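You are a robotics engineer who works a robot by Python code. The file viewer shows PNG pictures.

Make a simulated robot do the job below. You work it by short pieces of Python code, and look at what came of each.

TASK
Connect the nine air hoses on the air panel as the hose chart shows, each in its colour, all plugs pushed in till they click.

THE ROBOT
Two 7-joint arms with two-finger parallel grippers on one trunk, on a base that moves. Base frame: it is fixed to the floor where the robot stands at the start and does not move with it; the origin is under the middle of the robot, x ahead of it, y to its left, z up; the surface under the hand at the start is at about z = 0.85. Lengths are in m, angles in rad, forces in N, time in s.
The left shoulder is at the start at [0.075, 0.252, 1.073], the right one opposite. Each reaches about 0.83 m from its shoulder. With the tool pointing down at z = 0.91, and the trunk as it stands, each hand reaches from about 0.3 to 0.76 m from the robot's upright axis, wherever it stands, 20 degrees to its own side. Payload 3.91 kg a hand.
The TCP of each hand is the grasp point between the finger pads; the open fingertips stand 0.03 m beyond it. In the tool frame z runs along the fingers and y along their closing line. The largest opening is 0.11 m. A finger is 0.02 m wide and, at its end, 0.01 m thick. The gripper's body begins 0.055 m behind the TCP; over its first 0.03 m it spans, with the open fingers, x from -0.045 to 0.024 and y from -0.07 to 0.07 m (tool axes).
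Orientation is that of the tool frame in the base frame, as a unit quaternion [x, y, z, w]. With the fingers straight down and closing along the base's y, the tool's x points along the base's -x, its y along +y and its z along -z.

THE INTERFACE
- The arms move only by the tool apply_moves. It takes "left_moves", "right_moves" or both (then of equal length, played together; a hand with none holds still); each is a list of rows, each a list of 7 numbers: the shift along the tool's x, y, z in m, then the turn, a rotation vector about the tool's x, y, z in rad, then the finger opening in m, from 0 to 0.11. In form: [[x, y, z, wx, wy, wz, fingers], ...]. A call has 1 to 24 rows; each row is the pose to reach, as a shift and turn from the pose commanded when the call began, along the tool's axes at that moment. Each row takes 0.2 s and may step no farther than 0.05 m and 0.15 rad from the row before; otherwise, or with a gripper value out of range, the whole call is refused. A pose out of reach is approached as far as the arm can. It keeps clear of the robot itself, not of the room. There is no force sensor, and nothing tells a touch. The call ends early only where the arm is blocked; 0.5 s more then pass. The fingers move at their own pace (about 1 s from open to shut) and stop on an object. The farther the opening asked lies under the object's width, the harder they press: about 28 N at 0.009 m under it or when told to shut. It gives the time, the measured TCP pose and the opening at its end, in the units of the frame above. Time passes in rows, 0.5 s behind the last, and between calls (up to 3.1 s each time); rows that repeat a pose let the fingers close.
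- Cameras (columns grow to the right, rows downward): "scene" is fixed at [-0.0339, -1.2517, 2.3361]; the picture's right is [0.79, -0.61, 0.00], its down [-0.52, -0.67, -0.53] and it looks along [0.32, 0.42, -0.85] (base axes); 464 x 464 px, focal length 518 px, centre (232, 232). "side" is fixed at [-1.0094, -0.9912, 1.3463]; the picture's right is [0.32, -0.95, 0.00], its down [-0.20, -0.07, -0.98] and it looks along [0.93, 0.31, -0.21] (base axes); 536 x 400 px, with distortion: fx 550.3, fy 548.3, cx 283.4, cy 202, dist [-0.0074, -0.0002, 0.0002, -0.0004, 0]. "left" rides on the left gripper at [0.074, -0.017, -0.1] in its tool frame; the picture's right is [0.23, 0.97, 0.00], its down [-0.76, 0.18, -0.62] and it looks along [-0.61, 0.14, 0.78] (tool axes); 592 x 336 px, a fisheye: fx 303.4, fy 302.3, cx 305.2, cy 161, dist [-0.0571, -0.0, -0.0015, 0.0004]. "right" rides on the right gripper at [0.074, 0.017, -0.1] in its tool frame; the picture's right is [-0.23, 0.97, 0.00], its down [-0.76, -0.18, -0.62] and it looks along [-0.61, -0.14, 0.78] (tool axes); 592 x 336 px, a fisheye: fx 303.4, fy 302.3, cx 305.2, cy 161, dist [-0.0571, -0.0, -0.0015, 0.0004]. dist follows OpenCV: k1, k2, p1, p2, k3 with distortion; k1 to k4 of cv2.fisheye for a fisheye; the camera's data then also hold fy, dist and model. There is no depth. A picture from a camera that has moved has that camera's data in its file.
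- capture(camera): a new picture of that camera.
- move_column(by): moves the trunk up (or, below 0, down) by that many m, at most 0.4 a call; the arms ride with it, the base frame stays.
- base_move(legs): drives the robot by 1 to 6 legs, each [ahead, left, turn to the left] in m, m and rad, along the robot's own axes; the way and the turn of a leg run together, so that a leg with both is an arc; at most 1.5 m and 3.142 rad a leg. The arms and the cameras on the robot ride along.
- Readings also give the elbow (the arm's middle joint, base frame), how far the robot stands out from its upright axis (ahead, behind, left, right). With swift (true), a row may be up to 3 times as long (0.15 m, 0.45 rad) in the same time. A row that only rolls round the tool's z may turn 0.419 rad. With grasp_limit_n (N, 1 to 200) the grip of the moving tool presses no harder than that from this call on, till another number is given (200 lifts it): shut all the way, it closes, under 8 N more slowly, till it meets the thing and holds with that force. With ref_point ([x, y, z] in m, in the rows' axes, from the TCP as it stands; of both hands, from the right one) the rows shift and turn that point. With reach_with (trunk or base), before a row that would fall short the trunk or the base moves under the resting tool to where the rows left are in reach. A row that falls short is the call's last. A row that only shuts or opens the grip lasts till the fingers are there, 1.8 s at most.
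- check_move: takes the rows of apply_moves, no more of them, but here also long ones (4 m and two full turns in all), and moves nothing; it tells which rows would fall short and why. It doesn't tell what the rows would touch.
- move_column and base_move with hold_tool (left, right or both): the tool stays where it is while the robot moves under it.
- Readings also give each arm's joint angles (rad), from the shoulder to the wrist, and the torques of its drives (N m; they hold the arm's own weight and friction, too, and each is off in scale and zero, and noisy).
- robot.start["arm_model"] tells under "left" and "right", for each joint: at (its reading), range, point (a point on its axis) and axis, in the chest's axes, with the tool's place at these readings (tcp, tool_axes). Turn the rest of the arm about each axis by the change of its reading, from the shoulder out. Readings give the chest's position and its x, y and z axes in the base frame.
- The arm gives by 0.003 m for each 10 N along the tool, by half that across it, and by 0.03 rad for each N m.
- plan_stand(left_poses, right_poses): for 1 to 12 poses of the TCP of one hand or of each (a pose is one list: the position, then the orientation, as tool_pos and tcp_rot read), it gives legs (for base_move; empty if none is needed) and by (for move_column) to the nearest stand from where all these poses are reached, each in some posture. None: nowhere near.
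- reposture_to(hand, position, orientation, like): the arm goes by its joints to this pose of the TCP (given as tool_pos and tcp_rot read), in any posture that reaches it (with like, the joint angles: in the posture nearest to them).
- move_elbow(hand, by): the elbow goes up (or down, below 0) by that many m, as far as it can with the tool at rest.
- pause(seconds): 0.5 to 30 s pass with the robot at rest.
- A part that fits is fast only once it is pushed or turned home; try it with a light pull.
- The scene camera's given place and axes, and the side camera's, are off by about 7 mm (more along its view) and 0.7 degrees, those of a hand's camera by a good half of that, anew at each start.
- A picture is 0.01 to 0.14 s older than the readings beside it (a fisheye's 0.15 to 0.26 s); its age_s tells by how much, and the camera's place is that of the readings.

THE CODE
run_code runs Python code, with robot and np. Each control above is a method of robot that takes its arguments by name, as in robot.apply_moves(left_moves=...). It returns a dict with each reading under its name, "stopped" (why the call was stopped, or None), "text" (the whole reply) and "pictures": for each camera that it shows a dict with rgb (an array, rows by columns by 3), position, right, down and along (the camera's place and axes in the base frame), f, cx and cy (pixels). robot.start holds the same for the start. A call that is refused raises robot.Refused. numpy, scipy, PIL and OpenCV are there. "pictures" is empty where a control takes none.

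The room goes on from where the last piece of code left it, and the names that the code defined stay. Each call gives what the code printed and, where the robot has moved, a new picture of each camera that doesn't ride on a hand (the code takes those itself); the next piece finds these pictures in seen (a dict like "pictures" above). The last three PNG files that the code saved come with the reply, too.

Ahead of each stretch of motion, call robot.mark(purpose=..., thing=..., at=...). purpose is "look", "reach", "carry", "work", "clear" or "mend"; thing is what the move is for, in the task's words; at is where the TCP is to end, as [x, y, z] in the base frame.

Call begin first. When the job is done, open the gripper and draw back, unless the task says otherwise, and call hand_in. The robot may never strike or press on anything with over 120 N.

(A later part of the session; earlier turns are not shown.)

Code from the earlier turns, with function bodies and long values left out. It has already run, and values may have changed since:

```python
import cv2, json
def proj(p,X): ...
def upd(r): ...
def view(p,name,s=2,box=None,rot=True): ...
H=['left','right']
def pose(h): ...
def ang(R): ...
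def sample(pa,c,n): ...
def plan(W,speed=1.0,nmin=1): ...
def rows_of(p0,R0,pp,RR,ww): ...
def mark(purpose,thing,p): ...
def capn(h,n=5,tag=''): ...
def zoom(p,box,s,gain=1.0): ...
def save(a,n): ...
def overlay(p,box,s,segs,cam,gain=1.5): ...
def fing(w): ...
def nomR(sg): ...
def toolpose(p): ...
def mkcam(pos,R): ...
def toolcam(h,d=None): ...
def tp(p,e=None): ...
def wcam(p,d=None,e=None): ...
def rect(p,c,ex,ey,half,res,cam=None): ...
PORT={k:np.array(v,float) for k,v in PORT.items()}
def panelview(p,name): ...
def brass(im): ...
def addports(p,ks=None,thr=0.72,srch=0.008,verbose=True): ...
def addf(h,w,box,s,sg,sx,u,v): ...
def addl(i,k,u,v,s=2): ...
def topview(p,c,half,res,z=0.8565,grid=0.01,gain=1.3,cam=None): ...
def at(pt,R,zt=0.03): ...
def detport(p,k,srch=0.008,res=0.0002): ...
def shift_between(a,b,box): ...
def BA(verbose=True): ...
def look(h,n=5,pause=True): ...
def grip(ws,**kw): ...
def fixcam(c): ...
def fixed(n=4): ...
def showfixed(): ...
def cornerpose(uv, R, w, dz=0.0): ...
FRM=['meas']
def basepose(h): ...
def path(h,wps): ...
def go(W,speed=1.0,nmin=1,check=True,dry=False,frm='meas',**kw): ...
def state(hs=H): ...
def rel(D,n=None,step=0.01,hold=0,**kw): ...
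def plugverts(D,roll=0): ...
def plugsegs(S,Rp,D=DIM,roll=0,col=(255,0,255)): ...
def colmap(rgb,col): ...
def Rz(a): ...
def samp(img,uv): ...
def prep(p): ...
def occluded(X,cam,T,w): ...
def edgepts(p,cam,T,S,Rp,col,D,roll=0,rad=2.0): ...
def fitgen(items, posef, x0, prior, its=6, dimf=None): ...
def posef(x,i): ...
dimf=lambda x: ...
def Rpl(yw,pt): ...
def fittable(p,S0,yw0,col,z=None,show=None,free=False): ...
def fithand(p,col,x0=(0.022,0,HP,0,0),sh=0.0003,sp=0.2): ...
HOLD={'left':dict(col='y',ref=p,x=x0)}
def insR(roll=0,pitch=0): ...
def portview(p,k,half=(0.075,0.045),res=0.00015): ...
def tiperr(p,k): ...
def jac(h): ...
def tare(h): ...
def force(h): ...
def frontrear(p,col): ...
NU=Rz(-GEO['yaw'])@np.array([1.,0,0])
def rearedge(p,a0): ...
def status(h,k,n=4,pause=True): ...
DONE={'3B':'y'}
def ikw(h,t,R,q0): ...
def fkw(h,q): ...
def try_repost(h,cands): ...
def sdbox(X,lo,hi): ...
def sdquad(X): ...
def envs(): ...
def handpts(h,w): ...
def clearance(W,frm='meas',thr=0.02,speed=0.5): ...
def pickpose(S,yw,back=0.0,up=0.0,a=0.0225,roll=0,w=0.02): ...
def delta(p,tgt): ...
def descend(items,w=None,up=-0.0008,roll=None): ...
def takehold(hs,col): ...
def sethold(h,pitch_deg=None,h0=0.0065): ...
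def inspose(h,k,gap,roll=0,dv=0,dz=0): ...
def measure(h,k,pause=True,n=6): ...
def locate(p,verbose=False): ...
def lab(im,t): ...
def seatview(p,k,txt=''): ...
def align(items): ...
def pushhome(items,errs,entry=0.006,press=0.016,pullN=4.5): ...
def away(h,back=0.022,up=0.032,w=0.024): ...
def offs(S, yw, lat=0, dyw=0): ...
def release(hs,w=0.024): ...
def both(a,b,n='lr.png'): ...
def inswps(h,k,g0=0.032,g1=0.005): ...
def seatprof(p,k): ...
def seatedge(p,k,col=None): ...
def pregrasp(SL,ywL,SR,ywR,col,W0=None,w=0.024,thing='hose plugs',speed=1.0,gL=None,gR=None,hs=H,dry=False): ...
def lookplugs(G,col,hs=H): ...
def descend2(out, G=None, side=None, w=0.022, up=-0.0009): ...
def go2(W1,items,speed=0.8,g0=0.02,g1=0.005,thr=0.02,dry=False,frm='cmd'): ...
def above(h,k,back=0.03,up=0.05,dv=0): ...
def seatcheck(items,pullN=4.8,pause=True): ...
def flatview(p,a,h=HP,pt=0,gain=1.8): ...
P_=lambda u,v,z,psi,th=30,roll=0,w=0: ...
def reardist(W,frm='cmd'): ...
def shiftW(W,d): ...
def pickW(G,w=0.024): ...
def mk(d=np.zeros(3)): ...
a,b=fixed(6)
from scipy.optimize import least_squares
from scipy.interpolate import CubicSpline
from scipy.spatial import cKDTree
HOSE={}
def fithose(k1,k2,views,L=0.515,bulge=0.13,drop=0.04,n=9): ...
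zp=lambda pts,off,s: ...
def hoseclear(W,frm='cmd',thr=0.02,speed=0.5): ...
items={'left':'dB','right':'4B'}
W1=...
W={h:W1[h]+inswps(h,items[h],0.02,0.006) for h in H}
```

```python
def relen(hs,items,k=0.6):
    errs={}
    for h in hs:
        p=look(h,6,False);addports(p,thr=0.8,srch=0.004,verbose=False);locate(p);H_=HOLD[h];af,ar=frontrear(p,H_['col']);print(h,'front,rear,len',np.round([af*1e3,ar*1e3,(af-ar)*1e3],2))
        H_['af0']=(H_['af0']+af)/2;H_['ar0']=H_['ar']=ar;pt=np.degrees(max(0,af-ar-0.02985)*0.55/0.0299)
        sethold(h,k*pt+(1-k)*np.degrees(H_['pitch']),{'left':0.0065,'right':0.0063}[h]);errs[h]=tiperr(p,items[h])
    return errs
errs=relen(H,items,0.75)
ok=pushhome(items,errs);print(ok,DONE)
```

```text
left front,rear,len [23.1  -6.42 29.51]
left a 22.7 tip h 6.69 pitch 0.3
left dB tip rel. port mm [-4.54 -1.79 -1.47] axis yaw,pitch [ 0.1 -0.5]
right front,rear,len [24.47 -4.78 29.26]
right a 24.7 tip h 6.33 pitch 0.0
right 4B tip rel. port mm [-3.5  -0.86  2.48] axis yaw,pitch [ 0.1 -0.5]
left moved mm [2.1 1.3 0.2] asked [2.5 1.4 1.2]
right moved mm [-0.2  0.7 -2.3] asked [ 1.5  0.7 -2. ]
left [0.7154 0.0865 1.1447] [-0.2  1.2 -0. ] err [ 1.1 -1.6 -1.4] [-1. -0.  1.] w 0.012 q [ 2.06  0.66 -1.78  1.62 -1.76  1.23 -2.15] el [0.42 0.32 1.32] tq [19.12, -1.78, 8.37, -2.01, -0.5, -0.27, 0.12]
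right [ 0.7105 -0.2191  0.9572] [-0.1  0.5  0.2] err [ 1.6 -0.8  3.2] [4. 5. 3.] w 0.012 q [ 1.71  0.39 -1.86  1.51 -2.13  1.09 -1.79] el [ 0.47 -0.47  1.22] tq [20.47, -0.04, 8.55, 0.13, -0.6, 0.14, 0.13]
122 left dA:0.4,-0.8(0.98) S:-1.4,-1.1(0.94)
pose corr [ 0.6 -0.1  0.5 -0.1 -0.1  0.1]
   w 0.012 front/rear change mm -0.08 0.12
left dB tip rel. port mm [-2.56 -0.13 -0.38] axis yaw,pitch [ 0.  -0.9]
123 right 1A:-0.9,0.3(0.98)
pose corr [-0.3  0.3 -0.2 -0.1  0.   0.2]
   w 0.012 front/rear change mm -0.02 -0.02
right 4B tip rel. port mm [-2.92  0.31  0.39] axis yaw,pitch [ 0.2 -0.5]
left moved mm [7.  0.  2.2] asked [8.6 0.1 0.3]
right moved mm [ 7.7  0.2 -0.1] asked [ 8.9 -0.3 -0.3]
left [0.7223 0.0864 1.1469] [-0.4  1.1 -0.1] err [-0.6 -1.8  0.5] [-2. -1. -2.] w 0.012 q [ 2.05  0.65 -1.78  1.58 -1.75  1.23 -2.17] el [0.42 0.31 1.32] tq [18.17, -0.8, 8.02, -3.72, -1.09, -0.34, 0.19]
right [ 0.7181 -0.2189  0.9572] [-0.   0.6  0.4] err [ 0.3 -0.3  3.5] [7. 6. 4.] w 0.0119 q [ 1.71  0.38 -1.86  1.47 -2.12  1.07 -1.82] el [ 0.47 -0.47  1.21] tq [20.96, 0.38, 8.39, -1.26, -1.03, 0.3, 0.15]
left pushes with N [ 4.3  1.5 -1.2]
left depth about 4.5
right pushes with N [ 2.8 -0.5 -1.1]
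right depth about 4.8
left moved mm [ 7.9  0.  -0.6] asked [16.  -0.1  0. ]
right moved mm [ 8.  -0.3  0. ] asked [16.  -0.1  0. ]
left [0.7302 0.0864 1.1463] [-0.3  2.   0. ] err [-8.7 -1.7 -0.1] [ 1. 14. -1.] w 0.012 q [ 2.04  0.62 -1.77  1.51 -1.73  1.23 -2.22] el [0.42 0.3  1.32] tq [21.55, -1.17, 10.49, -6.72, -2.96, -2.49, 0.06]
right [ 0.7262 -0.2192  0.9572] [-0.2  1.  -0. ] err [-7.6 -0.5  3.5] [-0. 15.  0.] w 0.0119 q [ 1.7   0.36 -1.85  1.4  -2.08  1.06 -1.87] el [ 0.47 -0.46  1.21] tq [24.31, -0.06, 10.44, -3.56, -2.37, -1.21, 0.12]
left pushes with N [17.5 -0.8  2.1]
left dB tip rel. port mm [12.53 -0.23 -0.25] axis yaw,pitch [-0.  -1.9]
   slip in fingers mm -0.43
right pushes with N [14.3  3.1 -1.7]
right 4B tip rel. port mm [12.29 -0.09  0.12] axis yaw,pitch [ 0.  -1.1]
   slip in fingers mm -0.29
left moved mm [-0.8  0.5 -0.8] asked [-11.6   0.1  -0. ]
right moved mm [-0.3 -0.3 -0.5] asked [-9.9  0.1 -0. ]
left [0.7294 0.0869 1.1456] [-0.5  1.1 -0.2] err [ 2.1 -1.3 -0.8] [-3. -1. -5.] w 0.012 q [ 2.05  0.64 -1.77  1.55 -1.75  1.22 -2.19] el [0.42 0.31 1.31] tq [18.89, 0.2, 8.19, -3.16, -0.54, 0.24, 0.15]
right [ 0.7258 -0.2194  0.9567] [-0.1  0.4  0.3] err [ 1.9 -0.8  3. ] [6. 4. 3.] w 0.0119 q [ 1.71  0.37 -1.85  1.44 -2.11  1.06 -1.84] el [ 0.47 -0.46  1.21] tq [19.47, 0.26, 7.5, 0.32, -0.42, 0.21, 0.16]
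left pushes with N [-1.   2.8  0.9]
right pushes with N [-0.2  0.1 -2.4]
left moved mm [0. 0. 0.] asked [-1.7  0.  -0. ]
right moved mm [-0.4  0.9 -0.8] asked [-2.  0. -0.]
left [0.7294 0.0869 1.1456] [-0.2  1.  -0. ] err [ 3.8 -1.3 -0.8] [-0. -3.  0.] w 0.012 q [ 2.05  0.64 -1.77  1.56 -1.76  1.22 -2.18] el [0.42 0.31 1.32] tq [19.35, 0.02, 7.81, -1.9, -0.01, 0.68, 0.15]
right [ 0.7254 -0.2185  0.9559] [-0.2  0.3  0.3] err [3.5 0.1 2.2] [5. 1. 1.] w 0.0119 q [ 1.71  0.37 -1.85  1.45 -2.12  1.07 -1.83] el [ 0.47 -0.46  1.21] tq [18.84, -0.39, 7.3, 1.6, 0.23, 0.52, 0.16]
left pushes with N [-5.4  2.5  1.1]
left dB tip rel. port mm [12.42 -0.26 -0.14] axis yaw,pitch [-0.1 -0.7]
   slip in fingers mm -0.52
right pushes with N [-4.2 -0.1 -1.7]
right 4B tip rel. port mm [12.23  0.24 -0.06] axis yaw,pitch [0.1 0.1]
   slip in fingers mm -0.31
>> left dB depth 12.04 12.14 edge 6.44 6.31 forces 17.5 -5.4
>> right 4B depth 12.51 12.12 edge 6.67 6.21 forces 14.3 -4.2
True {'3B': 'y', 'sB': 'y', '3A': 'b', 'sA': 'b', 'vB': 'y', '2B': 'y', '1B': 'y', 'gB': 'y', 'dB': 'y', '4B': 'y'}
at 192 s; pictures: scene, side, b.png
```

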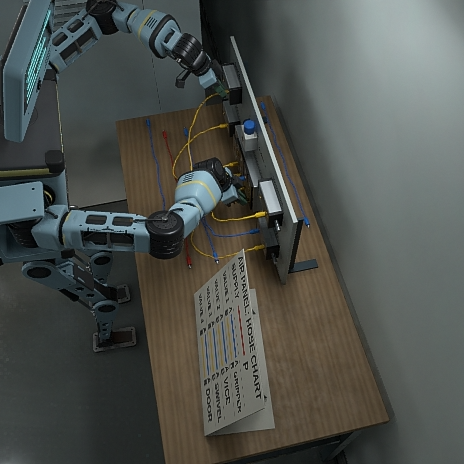

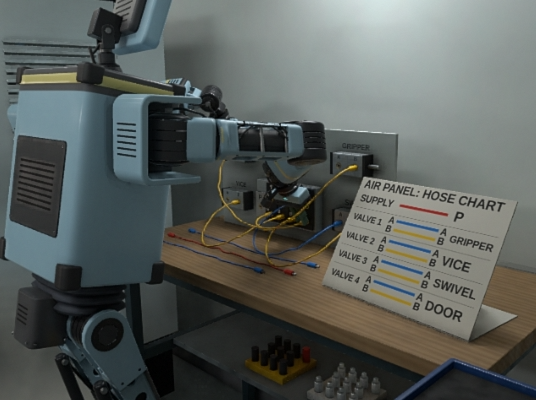

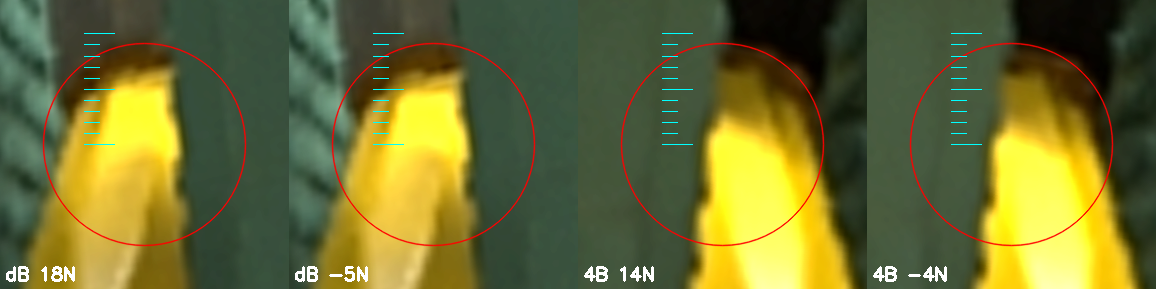

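```python
SL,ywL=(0.483,0.281),np.radians(90);SR,ywR=(0.483,-0.302),np.radians(-90);w=0.024
def W0f(): return {'left':[away('left',0.02,0.035),P_(0.64,0.13,1.18,15,w=w),P_(0.54,0.21,1.08,60,w=w)],'right':[away('right',0.02,0.04),P_(0.66,-0.22,1.08,-5,w=w),P_(0.54,-0.245,1.07,-55,w=w)]}
W0=W0f();Wp=pickW({'left':(SL,ywL),'right':(SR,ywR)});hoseclear({h:W0[h]+Wp[h] for h in H},frm='meas',thr=0.03)
pregrasp(SL,ywL,SR,ywR,'b',W0,dry=True)
```

```text
left hoses: {}
right hoses: {('3A', 'finger'): (0.026, '1/33')}
left clear: {'door': (0.01, 'finger', '1/33'), 'plugdB': (0.002, 'finger', '1/33')} end q [ 1.69  0.95 -2.13  2.02 -2.12  1.53 -0.34] el [0.36 0.39 1.21]
right clear: {'valve': (0.014, 'finger', '1/33'), 'plug4B': (0.001, 'finger', '1/33')} end q [ 1.55  0.36 -1.93  1.85 -1.9   1.74  0.02] el [ 0.46 -0.46  1.16]
18 every row is in reach
at 192 s; pictures: scene, side
```

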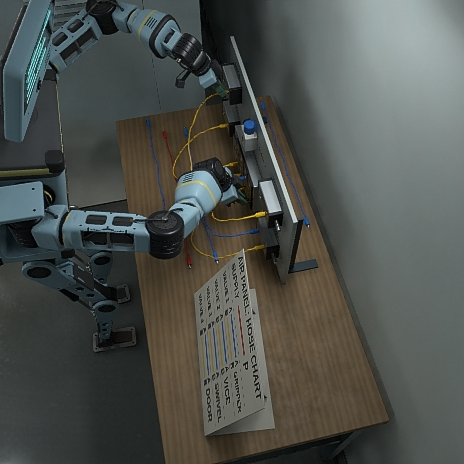

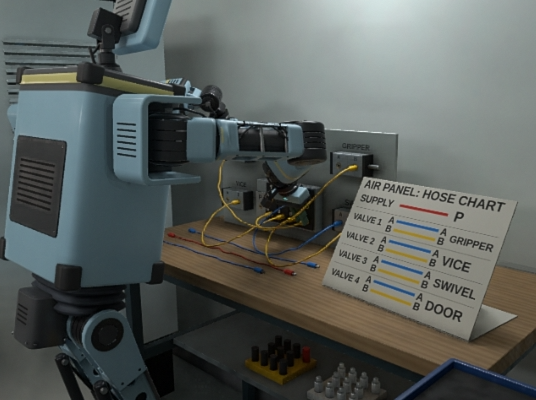

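```python
mark('clear','yellow hose on valve 4 B and DOOR B',away('left',0.02,0.035)[0]);release(H)
out=pregrasp(SL,ywL,SR,ywR,'b',W0f(),thing='plugs of the second blue hose')
a,b=fixed(6);save(np.hstack([zoom(a,(150,80,290,280),5,1.3),cv2.resize(zoom(b,(190,120,380,310),5,1.4),(1000,1000))]),'sc.png')
```

```text
left moved mm [ 0.3  1.3 -0.3] asked [ 2. -0.  0.]
right moved mm [-0.1 -0.3 -1. ] asked [ 2. -0.  0.]
left [0.7297 0.0882 1.1452] [-0.4  1.3 -0. ] err [ 2.   0.1 -1.2] [-0.  2. -3.] w 0.0239 q [ 2.05  0.64 -1.77  1.55 -1.75  1.23 -2.19] el [0.42 0.3  1.32] tq [18.72, -1.83, 8.51, -2.26, -0.39, -0.3, 0.14]
right [ 0.7251 -0.2188  0.9547] [-0.3  0.5  0.4] err [ 1.2 -0.2  1. ] [ 6.  6. -0.] w 0.0239 q [ 1.7   0.37 -1.85  1.44 -2.12  1.06 -1.83] el [ 0.47 -0.46  1.22] tq [20.71, -0.57, 8.74, -0.51, -0.49, 0.15, 0.11]
left clear: {'door': (0.01, 'finger', '1/33'), 'plugdB': (0.004, 'finger', '1/33')} end q [ 1.68  0.94 -2.13  2.02 -2.12  1.53 -0.34] el [0.36 0.39 1.21]
right clear: {'valve': (0.014, 'finger', '1/33'), 'plug3A': (0.016, 'finger', '1/33'), 'plug4B': (0.005, 'finger', '1/33')} end q [ 1.54  0.36 -1.93  1.85 -1.9   1.74  0.02] el [ 0.46 -0.46  1.16]
19 every row is in reach
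rows 18 t 196.8
left [0.4826 0.2452 0.9033] [90.1 -0.2 -0.1] err [-0.4 -2.9  0. ] [ 4. -2.  2.] w 0.0239 q [ 1.75  0.95 -2.14  2.07 -2.08  1.57 -0.32] el [0.36 0.39 1.22] tq [12.83, -0.65, 5.96, -0.05, -0.25, 0.37, 0.14]
right [ 0.4813 -0.2695  0.9032] [-90.2  -0.2   0.4] err [-1.7 -0.4 -0.1] [-4. -7. -4.] w 0.0239 q [ 1.73  0.3  -2.08  1.89 -1.75  1.62  0.08] el [ 0.48 -0.44  1.22] tq [16.48, 0.3, 7.08, 1.15, -0.26, 0.64, 0.08]
no ports seen
left shoulder [0.4841 0.2788 0.8568] yaw 89.6 pitch 0.0 rms 0.17 116 | in hand mm [ 25.7  -1.8 -15.4] yaw -0.4
no ports seen
right shoulder [ 0.4812 -0.2999  0.8568] yaw -90.4 pitch -0.0 rms 0.23 118 | in hand mm [ 23.7  -1.  -15.8] yaw -0.3
at 197 s; pictures: scene, side, a.png, lr.png, sc.png
```

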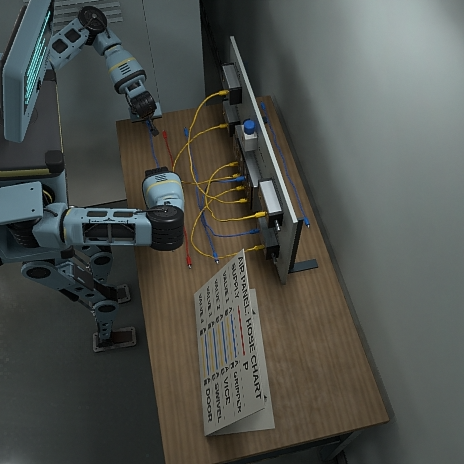

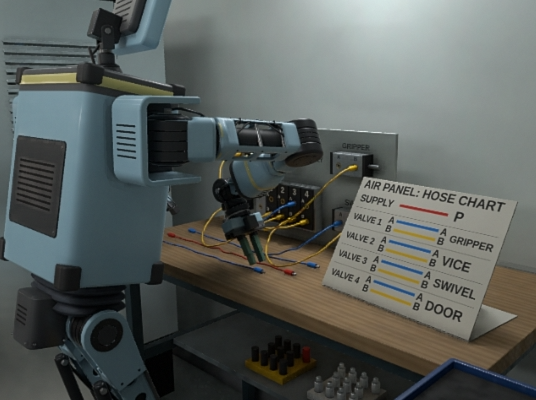

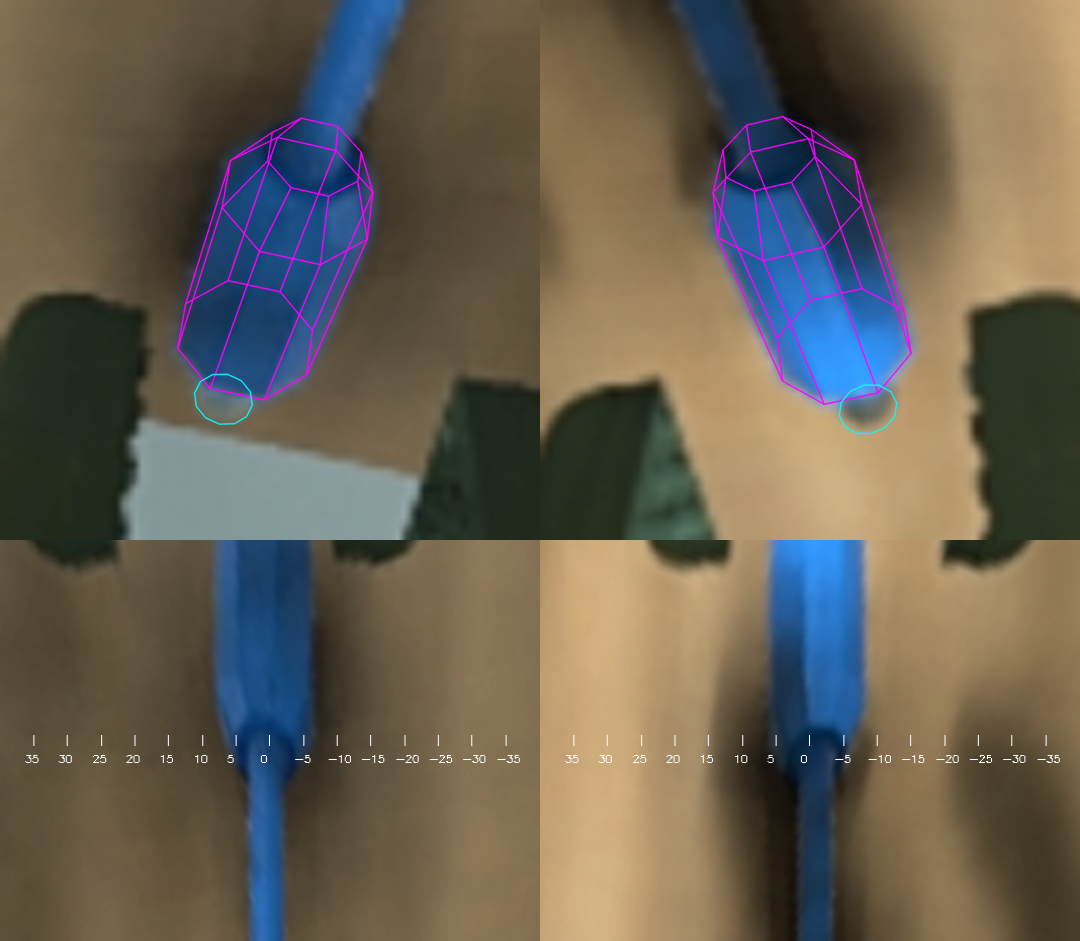

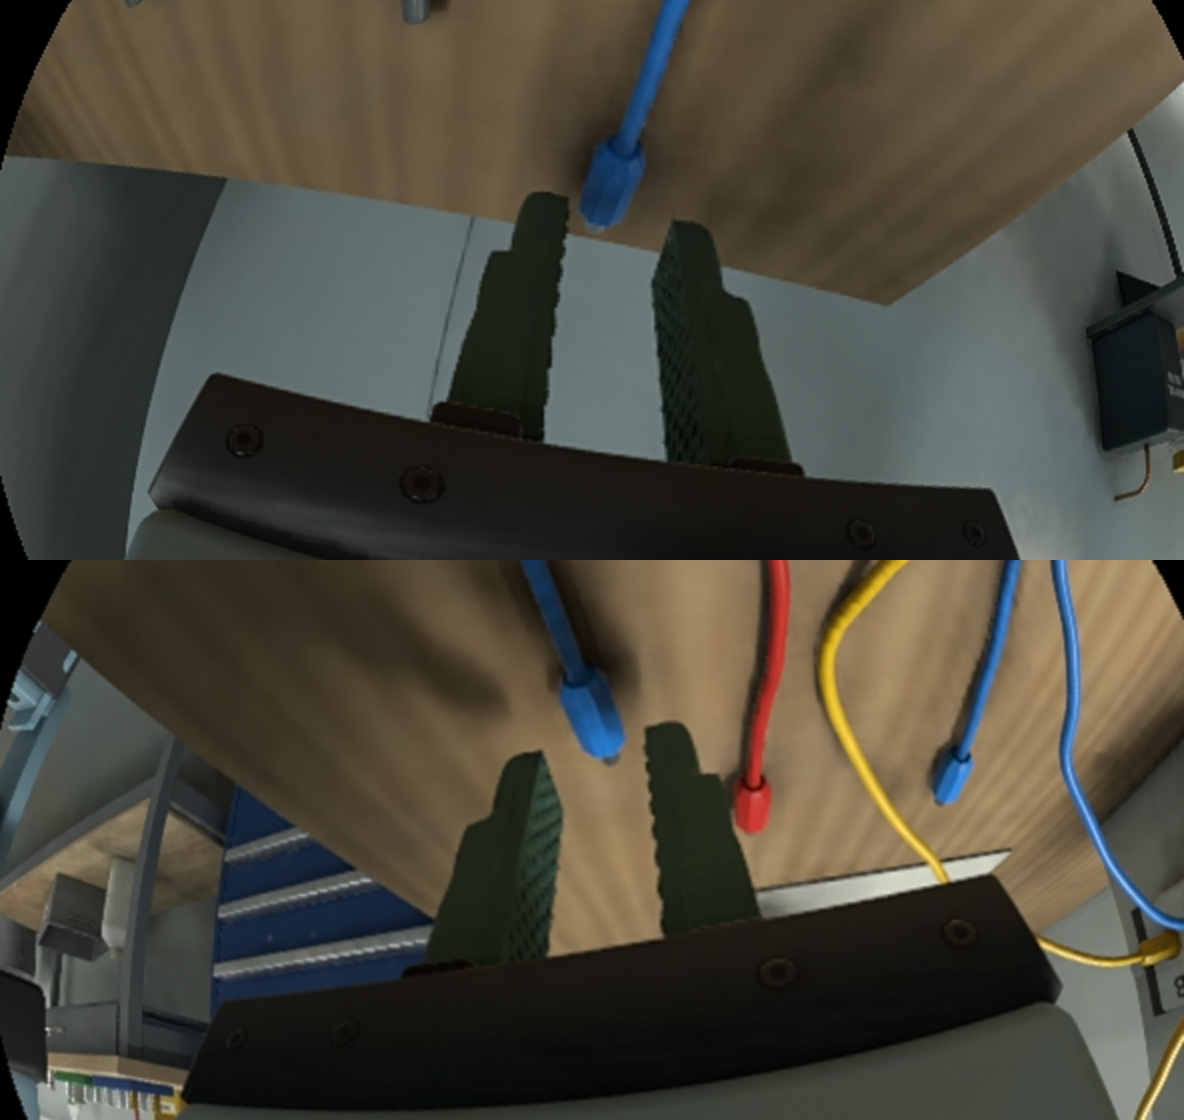

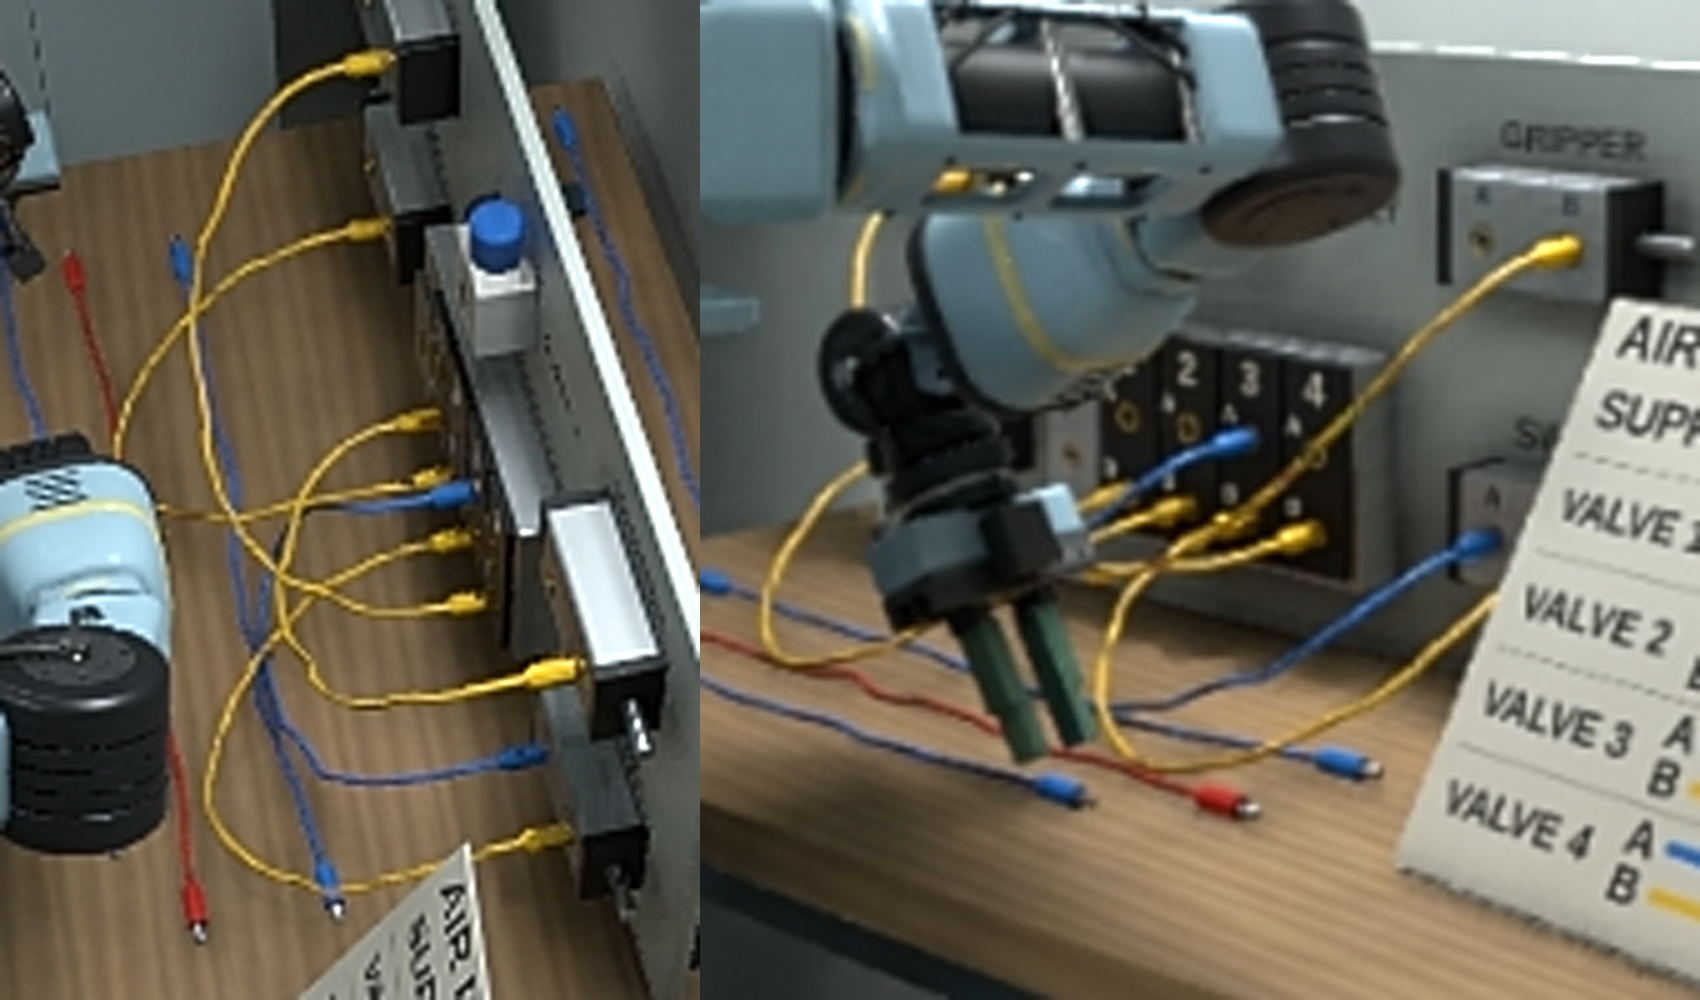

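```python
descend2(out);ps=takehold(H,'b');save(np.hstack([flatview(HOLD[h]['ref'],HOLD[h]['af0']) for h in H]),'a.png')
sb=lambda pts:(np.array(pts,float)-[700,0]+0.5)/(1000/190)-0.5+[190,120]
fithose('4B','dB',[(a,zp([(410,612),(360,608),(300,585),(255,550),(222,495),(203,410),(195,320),(203,245),(232,170),(270,105),(320,72)],(150,80),5)),(b,sb([(1250,553),(1200,566),(1140,572),(1095,572),(859,300),(862,255),(876,220)]))])
```

```text
rows 3 t 198.4
left [0.4812 0.2488 0.8811] [89.5  0.2  0. ] err [-2.7 -1.2  0.7] [-4.  0. -2.] w 0.0221 q [ 1.7   0.94 -2.14  2.02 -2.11  1.52 -0.33] el [0.36 0.38 1.21] tq [13.05, 0.93, 6.15, 0.8, -0.14, 0.4, 0.1]
right [ 0.4814 -0.2721  0.8814] [-90.2  -0.1  -0.1] err [ 0.  -1.1  1. ] [-1.  1.  4.] w 0.0224 q [ 1.69  0.29 -2.1   1.85 -1.78  1.59  0.07] el [ 0.47 -0.45  1.2 ] tq [16.21, -1.11, 6.56, 1.49, -0.19, 0.43, 0.14]
left pushes with N [-0.   0.2 -1.3]
right pushes with N [-0.7  0.8 -2.2]
grip {'left': 0.0121, 'right': 0.0119} None
left pushes with N [-0.  -0.4 -0.8]
left in hand: shoulder mm [22.67  0.12  6.58] yaw,pitch [0.5 0.5] +- [0.5  0.18 0.25] [0.5 0.5] tip [34.67  0.22  6.68] rms 0.23 51
   corner z 0.8498 front,rear 22.66 -7.56 len 30.22 pitch deg 0.4
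right pushes with N [-0.5  0.  -4. ]
right in hand: shoulder mm [21.26  0.21  7.22] yaw,pitch [0.7 2.5] +- [0.44 0.14 0.25] [0.4 0.6] tip [33.25  0.35  7.74] rms 0.2 75
   corner z 0.8496 front,rear 22.91 -6.66 len 29.57 pitch deg -0.3
4B dB cost 1.4
[[0.727, -0.219, 0.931], [0.678, -0.207, 0.927], [0.636, -0.177, 0.924], [0.605, -0.137, 0.933], [0.593, -0.096, 0.96], [0.594, -0.054, 0.991], [0.6, -0.014, 1.022], [0.616, 0.025, 1.052], [0.644, 0.056, 1.082], [0.68, 0.078, 1.112], [0.729, 0.087, 1.12]]
at 200 s; pictures: scene, side, a.png
```

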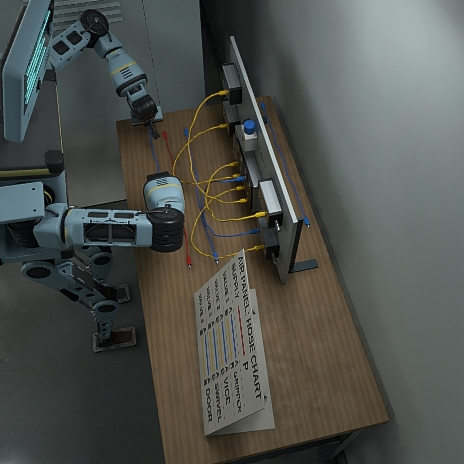

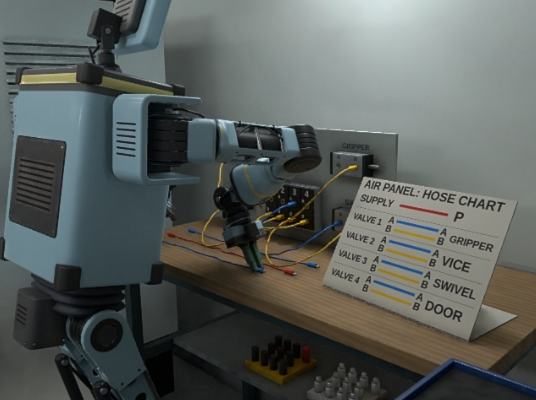

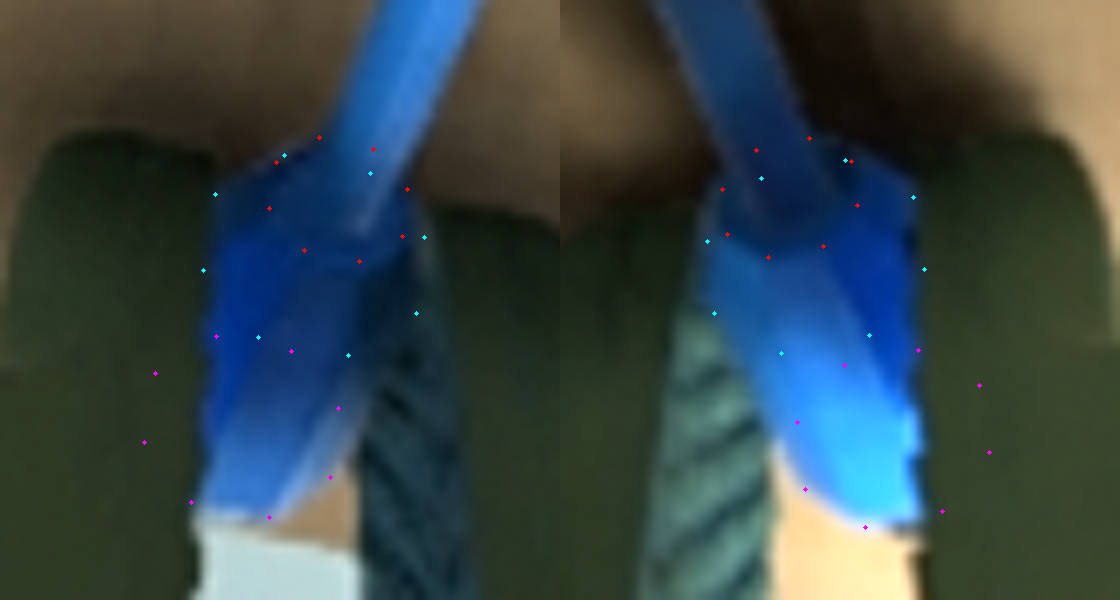

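```python
sethold('left',0.1,0.0065);sethold('right',0.2,0.0063)
items={'left':'1A','right':'gA'}
W1={'left':[P_(0.48,0.232,0.92,88),P_(0.485,0.11,1.08,58),P_(0.59,-0.04,1.13,14),above('left','1A',0.012,0.05)],
    'right':[P_(0.479,-0.265,0.92,-88),P_(0.49,-0.275,1.08,-58),P_(0.59,-0.33,1.17,-14),above('right','gA',0.03,0.012)]}
def plancheck(W1,items,g1=0.006,thr=0.025):
    W={h:W1[h]+inswps(h,items[h],0.02,g1) for h in items}
    if len(items)==2: print(reardist(W))
    hoseclear({h:W[h]+[(*inspose(h,items[h],-0.013),0)] for h in items},thr=thr);go2(W1,items,dry=True,thr=thr)
plancheck(W1,items)
```

```text
left a 22.3 tip h 6.56 pitch 0.1
right a 22.9 tip h 6.42 pitch 0.2
[0.507 0.495 0.482 0.467 0.449 0.43  0.41  0.39  0.37  0.352 0.335 0.32  0.308 0.299 0.293 0.29  0.29  0.294 0.299 0.308 0.313 0.313]
left hoses: {}
right hoses: {}
left clear: {'valve': (0.003, 'finger', '37/37'), 'supply': (0.023, 'body', '37/37')} end q [ 1.81  0.25 -1.86  1.38 -2.    1.11 -1.86] el [0.47 0.19 1.25]
right clear: {'grip': (0.003, 'finger', '37/37')} end q [ 2.08  0.69 -1.82  1.59 -1.76  1.2  -2.17] el [ 0.42 -0.56  1.32]
19 every row is in reach
at 200 s; pictures: scene, side
```

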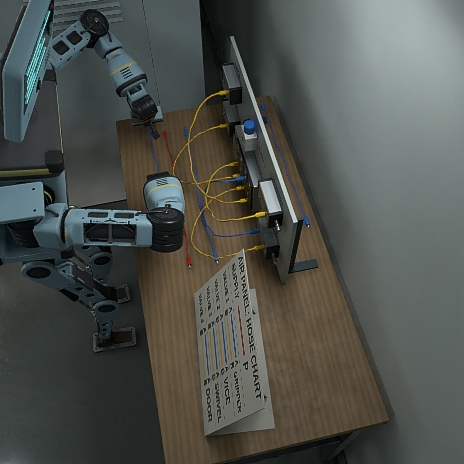

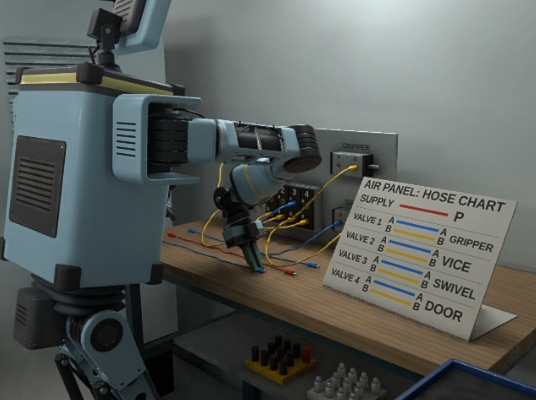

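```python
errs=go2(W1,items,speed=0.85,g1=0.006);errs=relen(H,items,0.5)
```

```text
left clear: {'valve': (0.003, 'finger', '37/37')} end q [ 1.81  0.25 -1.86  1.38 -2.    1.11 -1.86] el [0.47 0.19 1.25]
right clear: {'grip': (0.003, 'finger', '37/37')} end q [ 2.08  0.69 -1.82  1.59 -1.76  1.2  -2.17] el [ 0.42 -0.56  1.32]
19 every row is in reach
rows 21 t 204.2
left [ 0.7116 -0.0642  1.008 ] [ 0.2  0.1 -0.1] err [ 0.4 -1.1  2.2] [-2. -0.  7.] w 0.012 q [ 1.83  0.28 -1.86  1.48 -2.02  1.14 -1.78] el [0.47 0.2  1.25] tq [19.72, 0.36, 7.72, -1.55, -0.56, -0.14, 0.13]
right [ 0.7127 -0.3424  1.1452] [-0.1  0.3  0. ] err [3.2 1.1 0.1] [0. 2. 2.] w 0.0119 q [ 2.09  0.72 -1.81  1.68 -1.78  1.22 -2.13] el [ 0.41 -0.57  1.32] tq [19.31, -1.33, 8.87, -1.34, -0.67, -0.05, 0.14]
132 left 2A:-0.5,0.3(0.98) 4A:-0.7,0.1(0.96) P:-0.4,0.2(0.94) vA:0.3,0.4(0.89)
pose corr [ 0.2  0.5 -0.4 -0.2  0.  -0. ]
   w 0.012 front/rear change mm 0.91 1.91
left 1A tip rel. port mm [-5.25  0.31  1.64] axis yaw,pitch [ 0.4 -0. ]
133 right 
no ports seen
   w 0.0119 front/rear change mm -0.13 0.07
right gA tip rel. port mm [-3.    1.03  0.96] axis yaw,pitch [ 0.2 -0.1]
left front,rear,len [23.57 -5.65 29.22]
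left a 22.8 tip h 6.53 pitch 0.0
left 1A tip rel. port mm [-4.75  0.32  1.62] axis yaw,pitch [ 0.4 -0.1]
no ports seen
right front,rear,len [22.8  -6.6  29.41]
right a 23.0 tip h 6.36 pitch 0.1
right gA tip rel. port mm [-2.96  1.03  0.89] axis yaw,pitch [ 0.2 -0.2]
at 205 s; pictures: scene, side, a.png, lr.png
```

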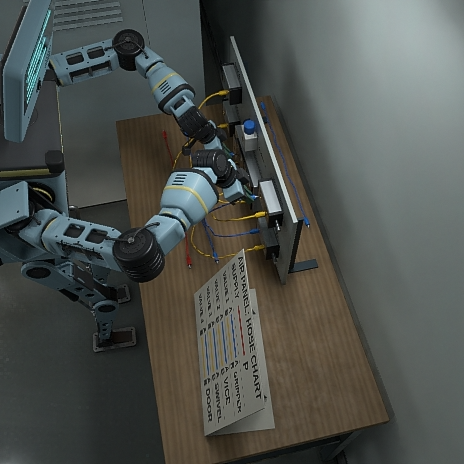

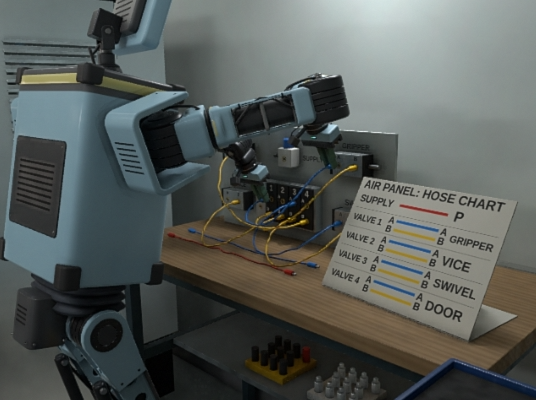

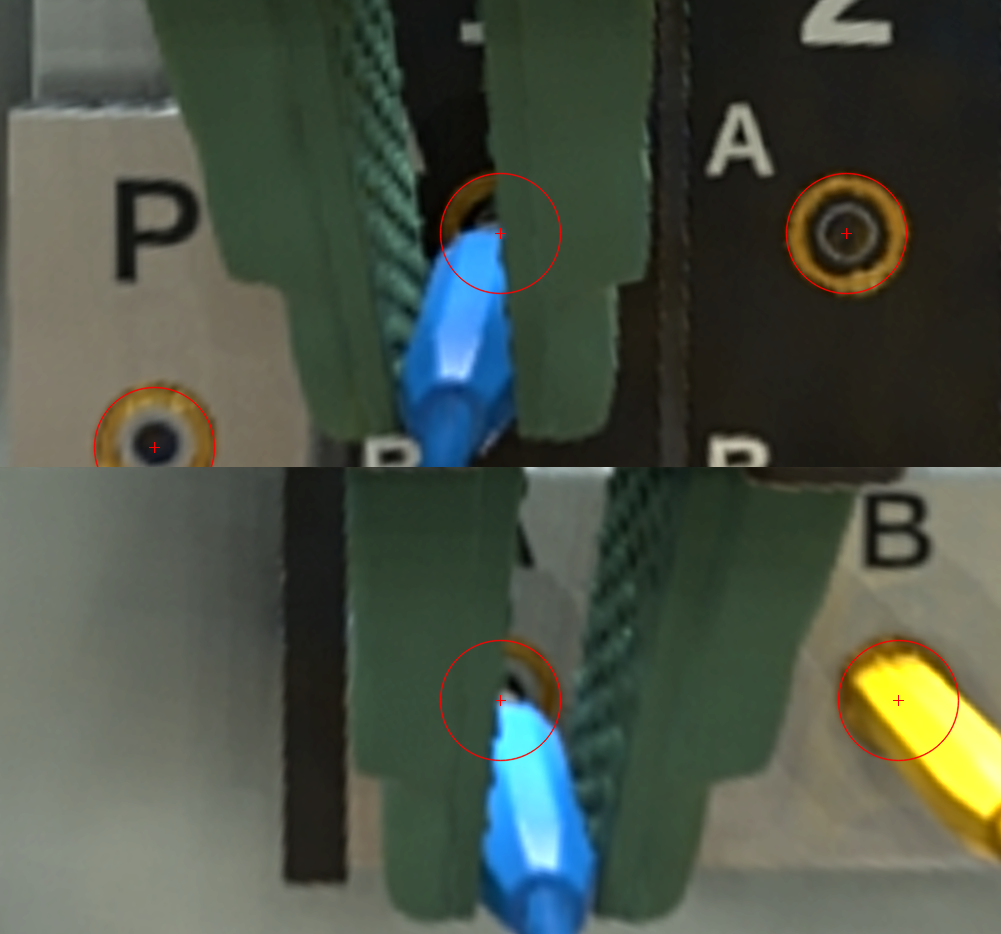

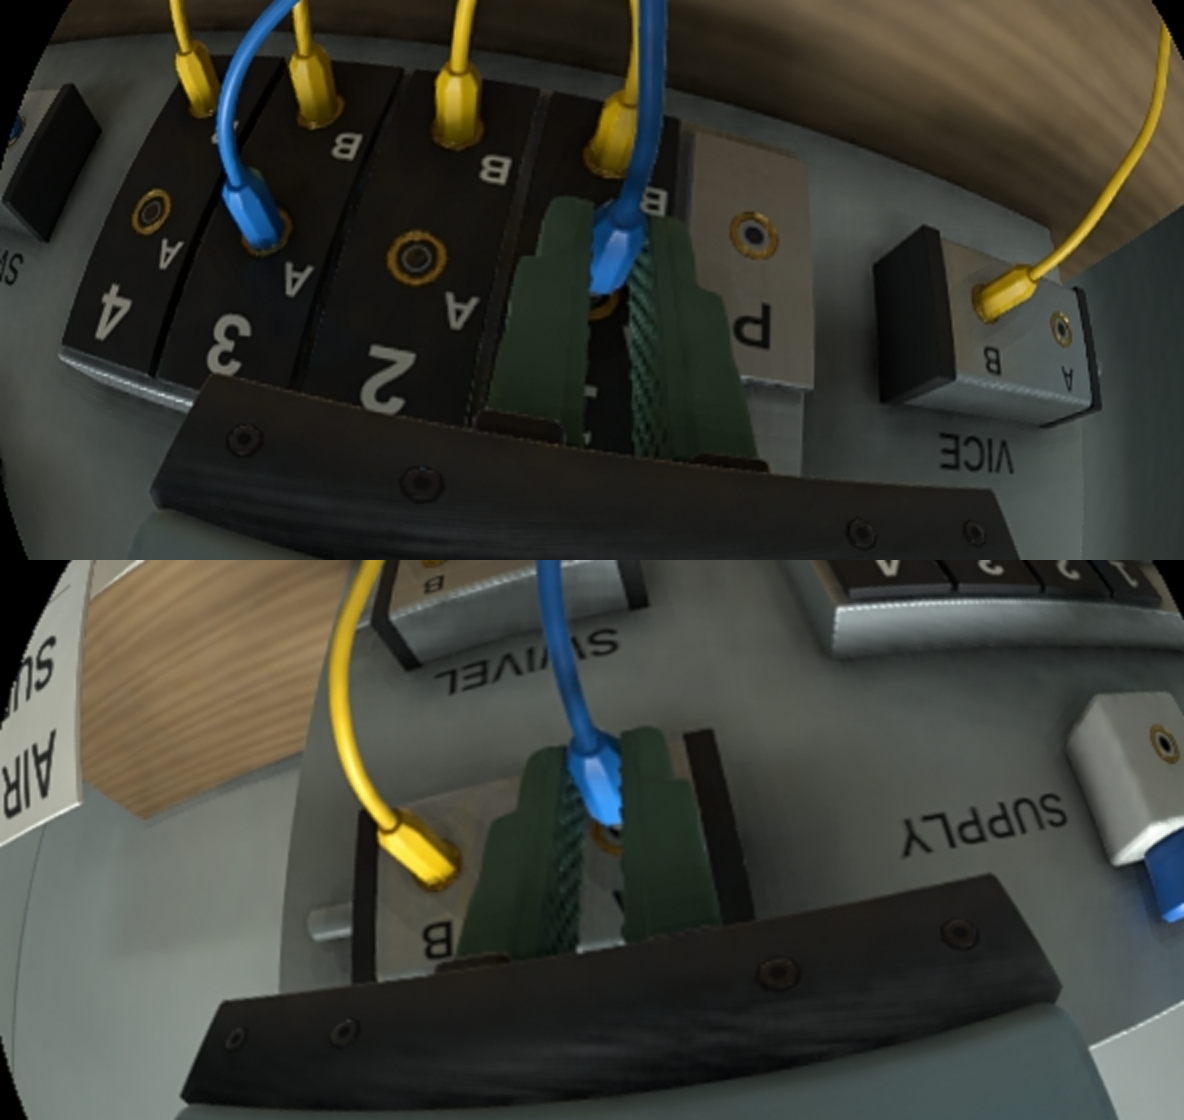

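```python
errs['right'][2]-=0.0004
ok=pushhome(items,errs);print(ok,DONE)
```

```text
left moved mm [ 4.5  1.6 -3.4] asked [ 2.8 -0.3 -1.3]
right moved mm [ 1.8 -0.4 -2.3] asked [ 1.  -0.8 -0.4]
left [ 0.7157 -0.0624  1.0048] [ 0.1 -0.  -0.1] err [1.7 0.9 0.3] [-1. -2.  6.] w 0.012 q [ 1.82  0.28 -1.86  1.46 -2.02  1.13 -1.79] el [0.47 0.2  1.25] tq [20.04, -0.71, 8.19, -1.98, -0.46, -0.2, 0.03]
right [ 0.7133 -0.3433  1.1442] [-0.   0.4 -0. ] err [ 2.8  0.9 -0.5] [-1.  4.  4.] w 0.0119 q [ 2.09  0.72 -1.81  1.67 -1.78  1.22 -2.13] el [ 0.41 -0.57  1.32] tq [18.63, -2.39, 9.2, -1.4, -0.64, 0.01, 0.14]
136 left 2A:-0.2,0.8(0.98) 4A:0.1,0.7(0.97) P:-0.3,0.6(0.94) vA:-0.1,0.7(0.90)
pose corr [-0.1  0.2 -0.6  0.3  0.  -0.3]
   w 0.012 front/rear change mm 0.43 -0.02
left 1A tip rel. port mm [-1.63  0.63 -0.51] axis yaw,pitch [ 0.4 -0. ]
137 right 
no ports seen
   w 0.0119 front/rear change mm -0.08 -0.01
right gA tip rel. port mm [-2.17  0.47 -0.51] axis yaw,pitch [ 0.2 -0.3]
left moved mm [ 4.6 -1.5  1. ] asked [ 7.6 -0.5  0.4]
right moved mm [6.2 0.2 0.1] asked [ 8.2 -0.4  0.4]
left [ 0.7202 -0.0642  1.0063] [ 0.1  0.2 -0. ] err [-1.4 -0.3  1.4] [-0.  2.  6.] w 0.012 q [ 1.82  0.27 -1.86  1.43 -2.01  1.13 -1.82] el [0.47 0.19 1.25] tq [20.75, 0.41, 8.33, -2.51, -0.91, -0.3, 0.07]
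right [ 0.7192 -0.3429  1.1444] [-0.1  0.4 -0.2] err [ 0.6  1.8 -0.7] [-3.  4.  3.] w 0.0119 q [ 2.08  0.71 -1.81  1.64 -1.77  1.22 -2.15] el [ 0.41 -0.56  1.32] tq [19.13, -1.43, 9.23, -1.62, -0.93, -0.16, 0.18]
left pushes with N [ 3.4 -0.  -0.1]
left depth about 2.9
right pushes with N [ 1.5 -0.6  0.5]
right depth about 4.0
left moved mm [8.6 0.3 1.1] asked [16.  -0.1  0. ]
right moved mm [ 8.7 -0.2  1.7] asked [16.  -0.1  0. ]
left [ 0.7289 -0.0638  1.0074] [-0.   0.8 -0. ] err [-8.8  0.1  2.5] [-0. 12.  4.] w 0.012 q [ 1.81  0.25 -1.85  1.36 -1.98  1.12 -1.88] el [0.47 0.19 1.25] tq [23.06, 2.0, 8.8, -6.8, -2.94, -1.51, 0.07]
right [ 0.7279 -0.3431  1.1461] [-0.   1.1 -0.1] err [-6.7  1.7  1. ] [-1. 15.  5.] w 0.0119 q [ 2.07  0.68 -1.8   1.57 -1.75  1.22 -2.19] el [ 0.42 -0.55  1.32] tq [21.7, -1.23, 10.67, -5.36, -2.65, -1.56, 0.15]
left pushes with N [18.1 -1.9 -2.1]
left 1A tip rel. port mm [12.03 -0.13  0.05] axis yaw,pitch [ 0.3 -0.8]
   slip in fingers mm -0.26
right pushes with N [12.9 -0.8  2.8]
no ports seen
right gA tip rel. port mm [12.9   0.56 -0.4 ] axis yaw,pitch [ 0.3 -1.1]
   slip in fingers mm -0.2
NOT HOME {'left': np.float64(0.0067412883971113375), 'right': np.float64(0.006311018246106591)} {'left': (np.float64(0.01212188000448132), np.float64(18.081257239810732)), 'right': (np.float64(0.012120480030880443), np.float64(12.856059801438963))}
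False {'3B': 'y', 'sB': 'y', '3A': 'b', 'sA': 'b', 'vB': 'y', '2B': 'y', '1B': 'y', 'gB': 'y', 'dB': 'y', '4B': 'y'}
at 209 s; pictures: scene, side, b.png
```

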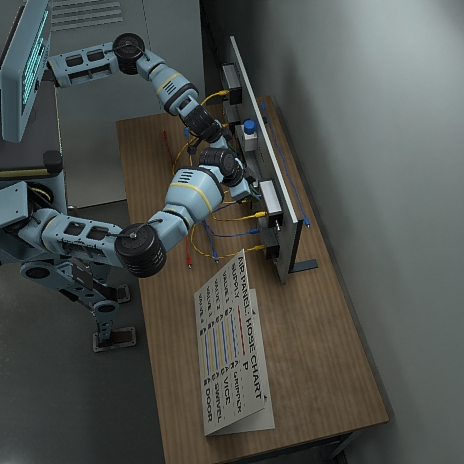

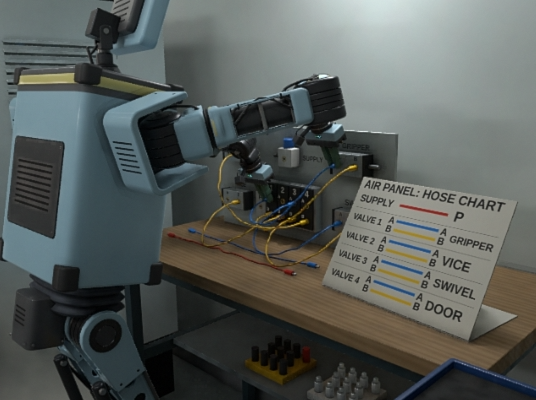

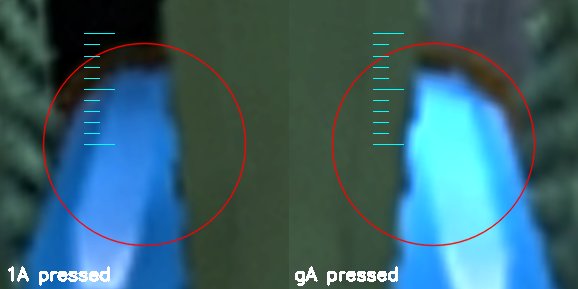

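```python
mark('work','push plug into port GRIPPER A',pose('right')[0]);rel({'right':(NU*0.003,)},n=1)
ok=seatcheck(items,4.5,pause=False);print(ok,DONE)
```

```text
right moved mm [0.1 0.  0.2] asked [ 3. -0.  0.]
right [ 0.7281 -0.3431  1.1463] [-0.1  1.4 -0.1] err [-9.5  1.7  1.2] [-2. 21.  2.] w 0.0119 q [ 2.07  0.68 -1.8   1.56 -1.74  1.22 -2.2 ] el [ 0.42 -0.56  1.32] tq [22.81, -1.93, 11.63, -5.97, -3.3, -2.46, 0.07]
left pushes with N [17.9 -2.4 -1.3]
left 1A tip rel. port mm [12.07 -0.15  0.03] axis yaw,pitch [ 0.3 -0.8]
   slip in fingers mm -0.25
right pushes with N [18.3  0.8  2.9]
no ports seen
right gA tip rel. port mm [12.54  0.91  0.19] axis yaw,pitch [ 0.2 -1.3]
   slip in fingers mm -0.22
left moved mm [-0.4  0.2 -0.5] asked [-11.8   0.1  -0. ]
right moved mm [-0.5 -0.1 -0.6] asked [-12.    0.1  -0. ]
left [ 0.7284 -0.0636  1.007 ] [-0.1  0.1 -0.3] err [2.6 0.3 2.1] [-6.  1.  2.] w 0.012 q [ 1.81  0.26 -1.86  1.4  -2.    1.11 -1.84] el [0.47 0.19 1.24] tq [20.52, 0.89, 6.64, -1.4, -0.32, 0.56, 0.21]
right [ 0.7276 -0.3432  1.1457] [-0.   0.2  0. ] err [2.  1.5 0.6] [0. 0. 4.] w 0.0119 q [ 2.09  0.7  -1.83  1.6  -1.75  1.2  -2.17] el [ 0.41 -0.56  1.32] tq [19.15, -0.31, 8.03, -2.19, -0.86, 0.28, 0.2]
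left pushes with N [-1.8  3.   0.3]
right pushes with N [ 0.8 -2.6 -0.3]
left moved mm [-0.5 -0.6 -1. ] asked [-1.3  0.  -0. ]
right moved mm [-0.6 -0.7 -1.5] asked [-2.  0. -0.]
left [ 0.7279 -0.0642  1.006 ] [-0.3 -0.2 -0.3] err [ 3.3 -0.3  1.1] [-6. -6. -0.] w 0.012 q [ 1.82  0.26 -1.86  1.4  -2.01  1.11 -1.84] el [0.47 0.19 1.25] tq [18.38, 0.3, 7.42, -0.73, 0.48, 0.64, 0.18]
right [ 0.7271 -0.3439  1.1442] [0.1 0.  0.1] err [ 3.5  0.8 -0.9] [ 2. -3.  7.] w 0.0119 q [ 2.09  0.7  -1.83  1.61 -1.76  1.19 -2.16] el [ 0.41 -0.56  1.32] tq [18.11, -0.29, 7.94, -1.85, -0.31, 1.06, 0.17]
left pushes with N [-5.   3.  -0.4]
left 1A tip rel. port mm [11.86 -0.1   0.18] axis yaw,pitch [-0.   0.2]
   slip in fingers mm -0.2
right pushes with N [-4.5 -3.7  0.1]
no ports seen
right gA tip rel. port mm [12.6   0.26 -0.58] axis yaw,pitch [0.4 0. ]
   slip in fingers mm -0.14
>> left 1A depth 12.13 12.19 edge 6.74 6.59 forces 17.9 -5.0
>> right gA depth 12.9 11.49 edge 6.74 5.64 forces 18.3 -4.5
False {'3B': 'y', 'sB': 'y', '3A': 'b', 'sA': 'b', 'vB': 'y', '2B': 'y', '1B': 'y', 'gB': 'y', 'dB': 'y', '4B': 'y', '1A': 'b'}
at 211 s; pictures: scene, side, b.png
```

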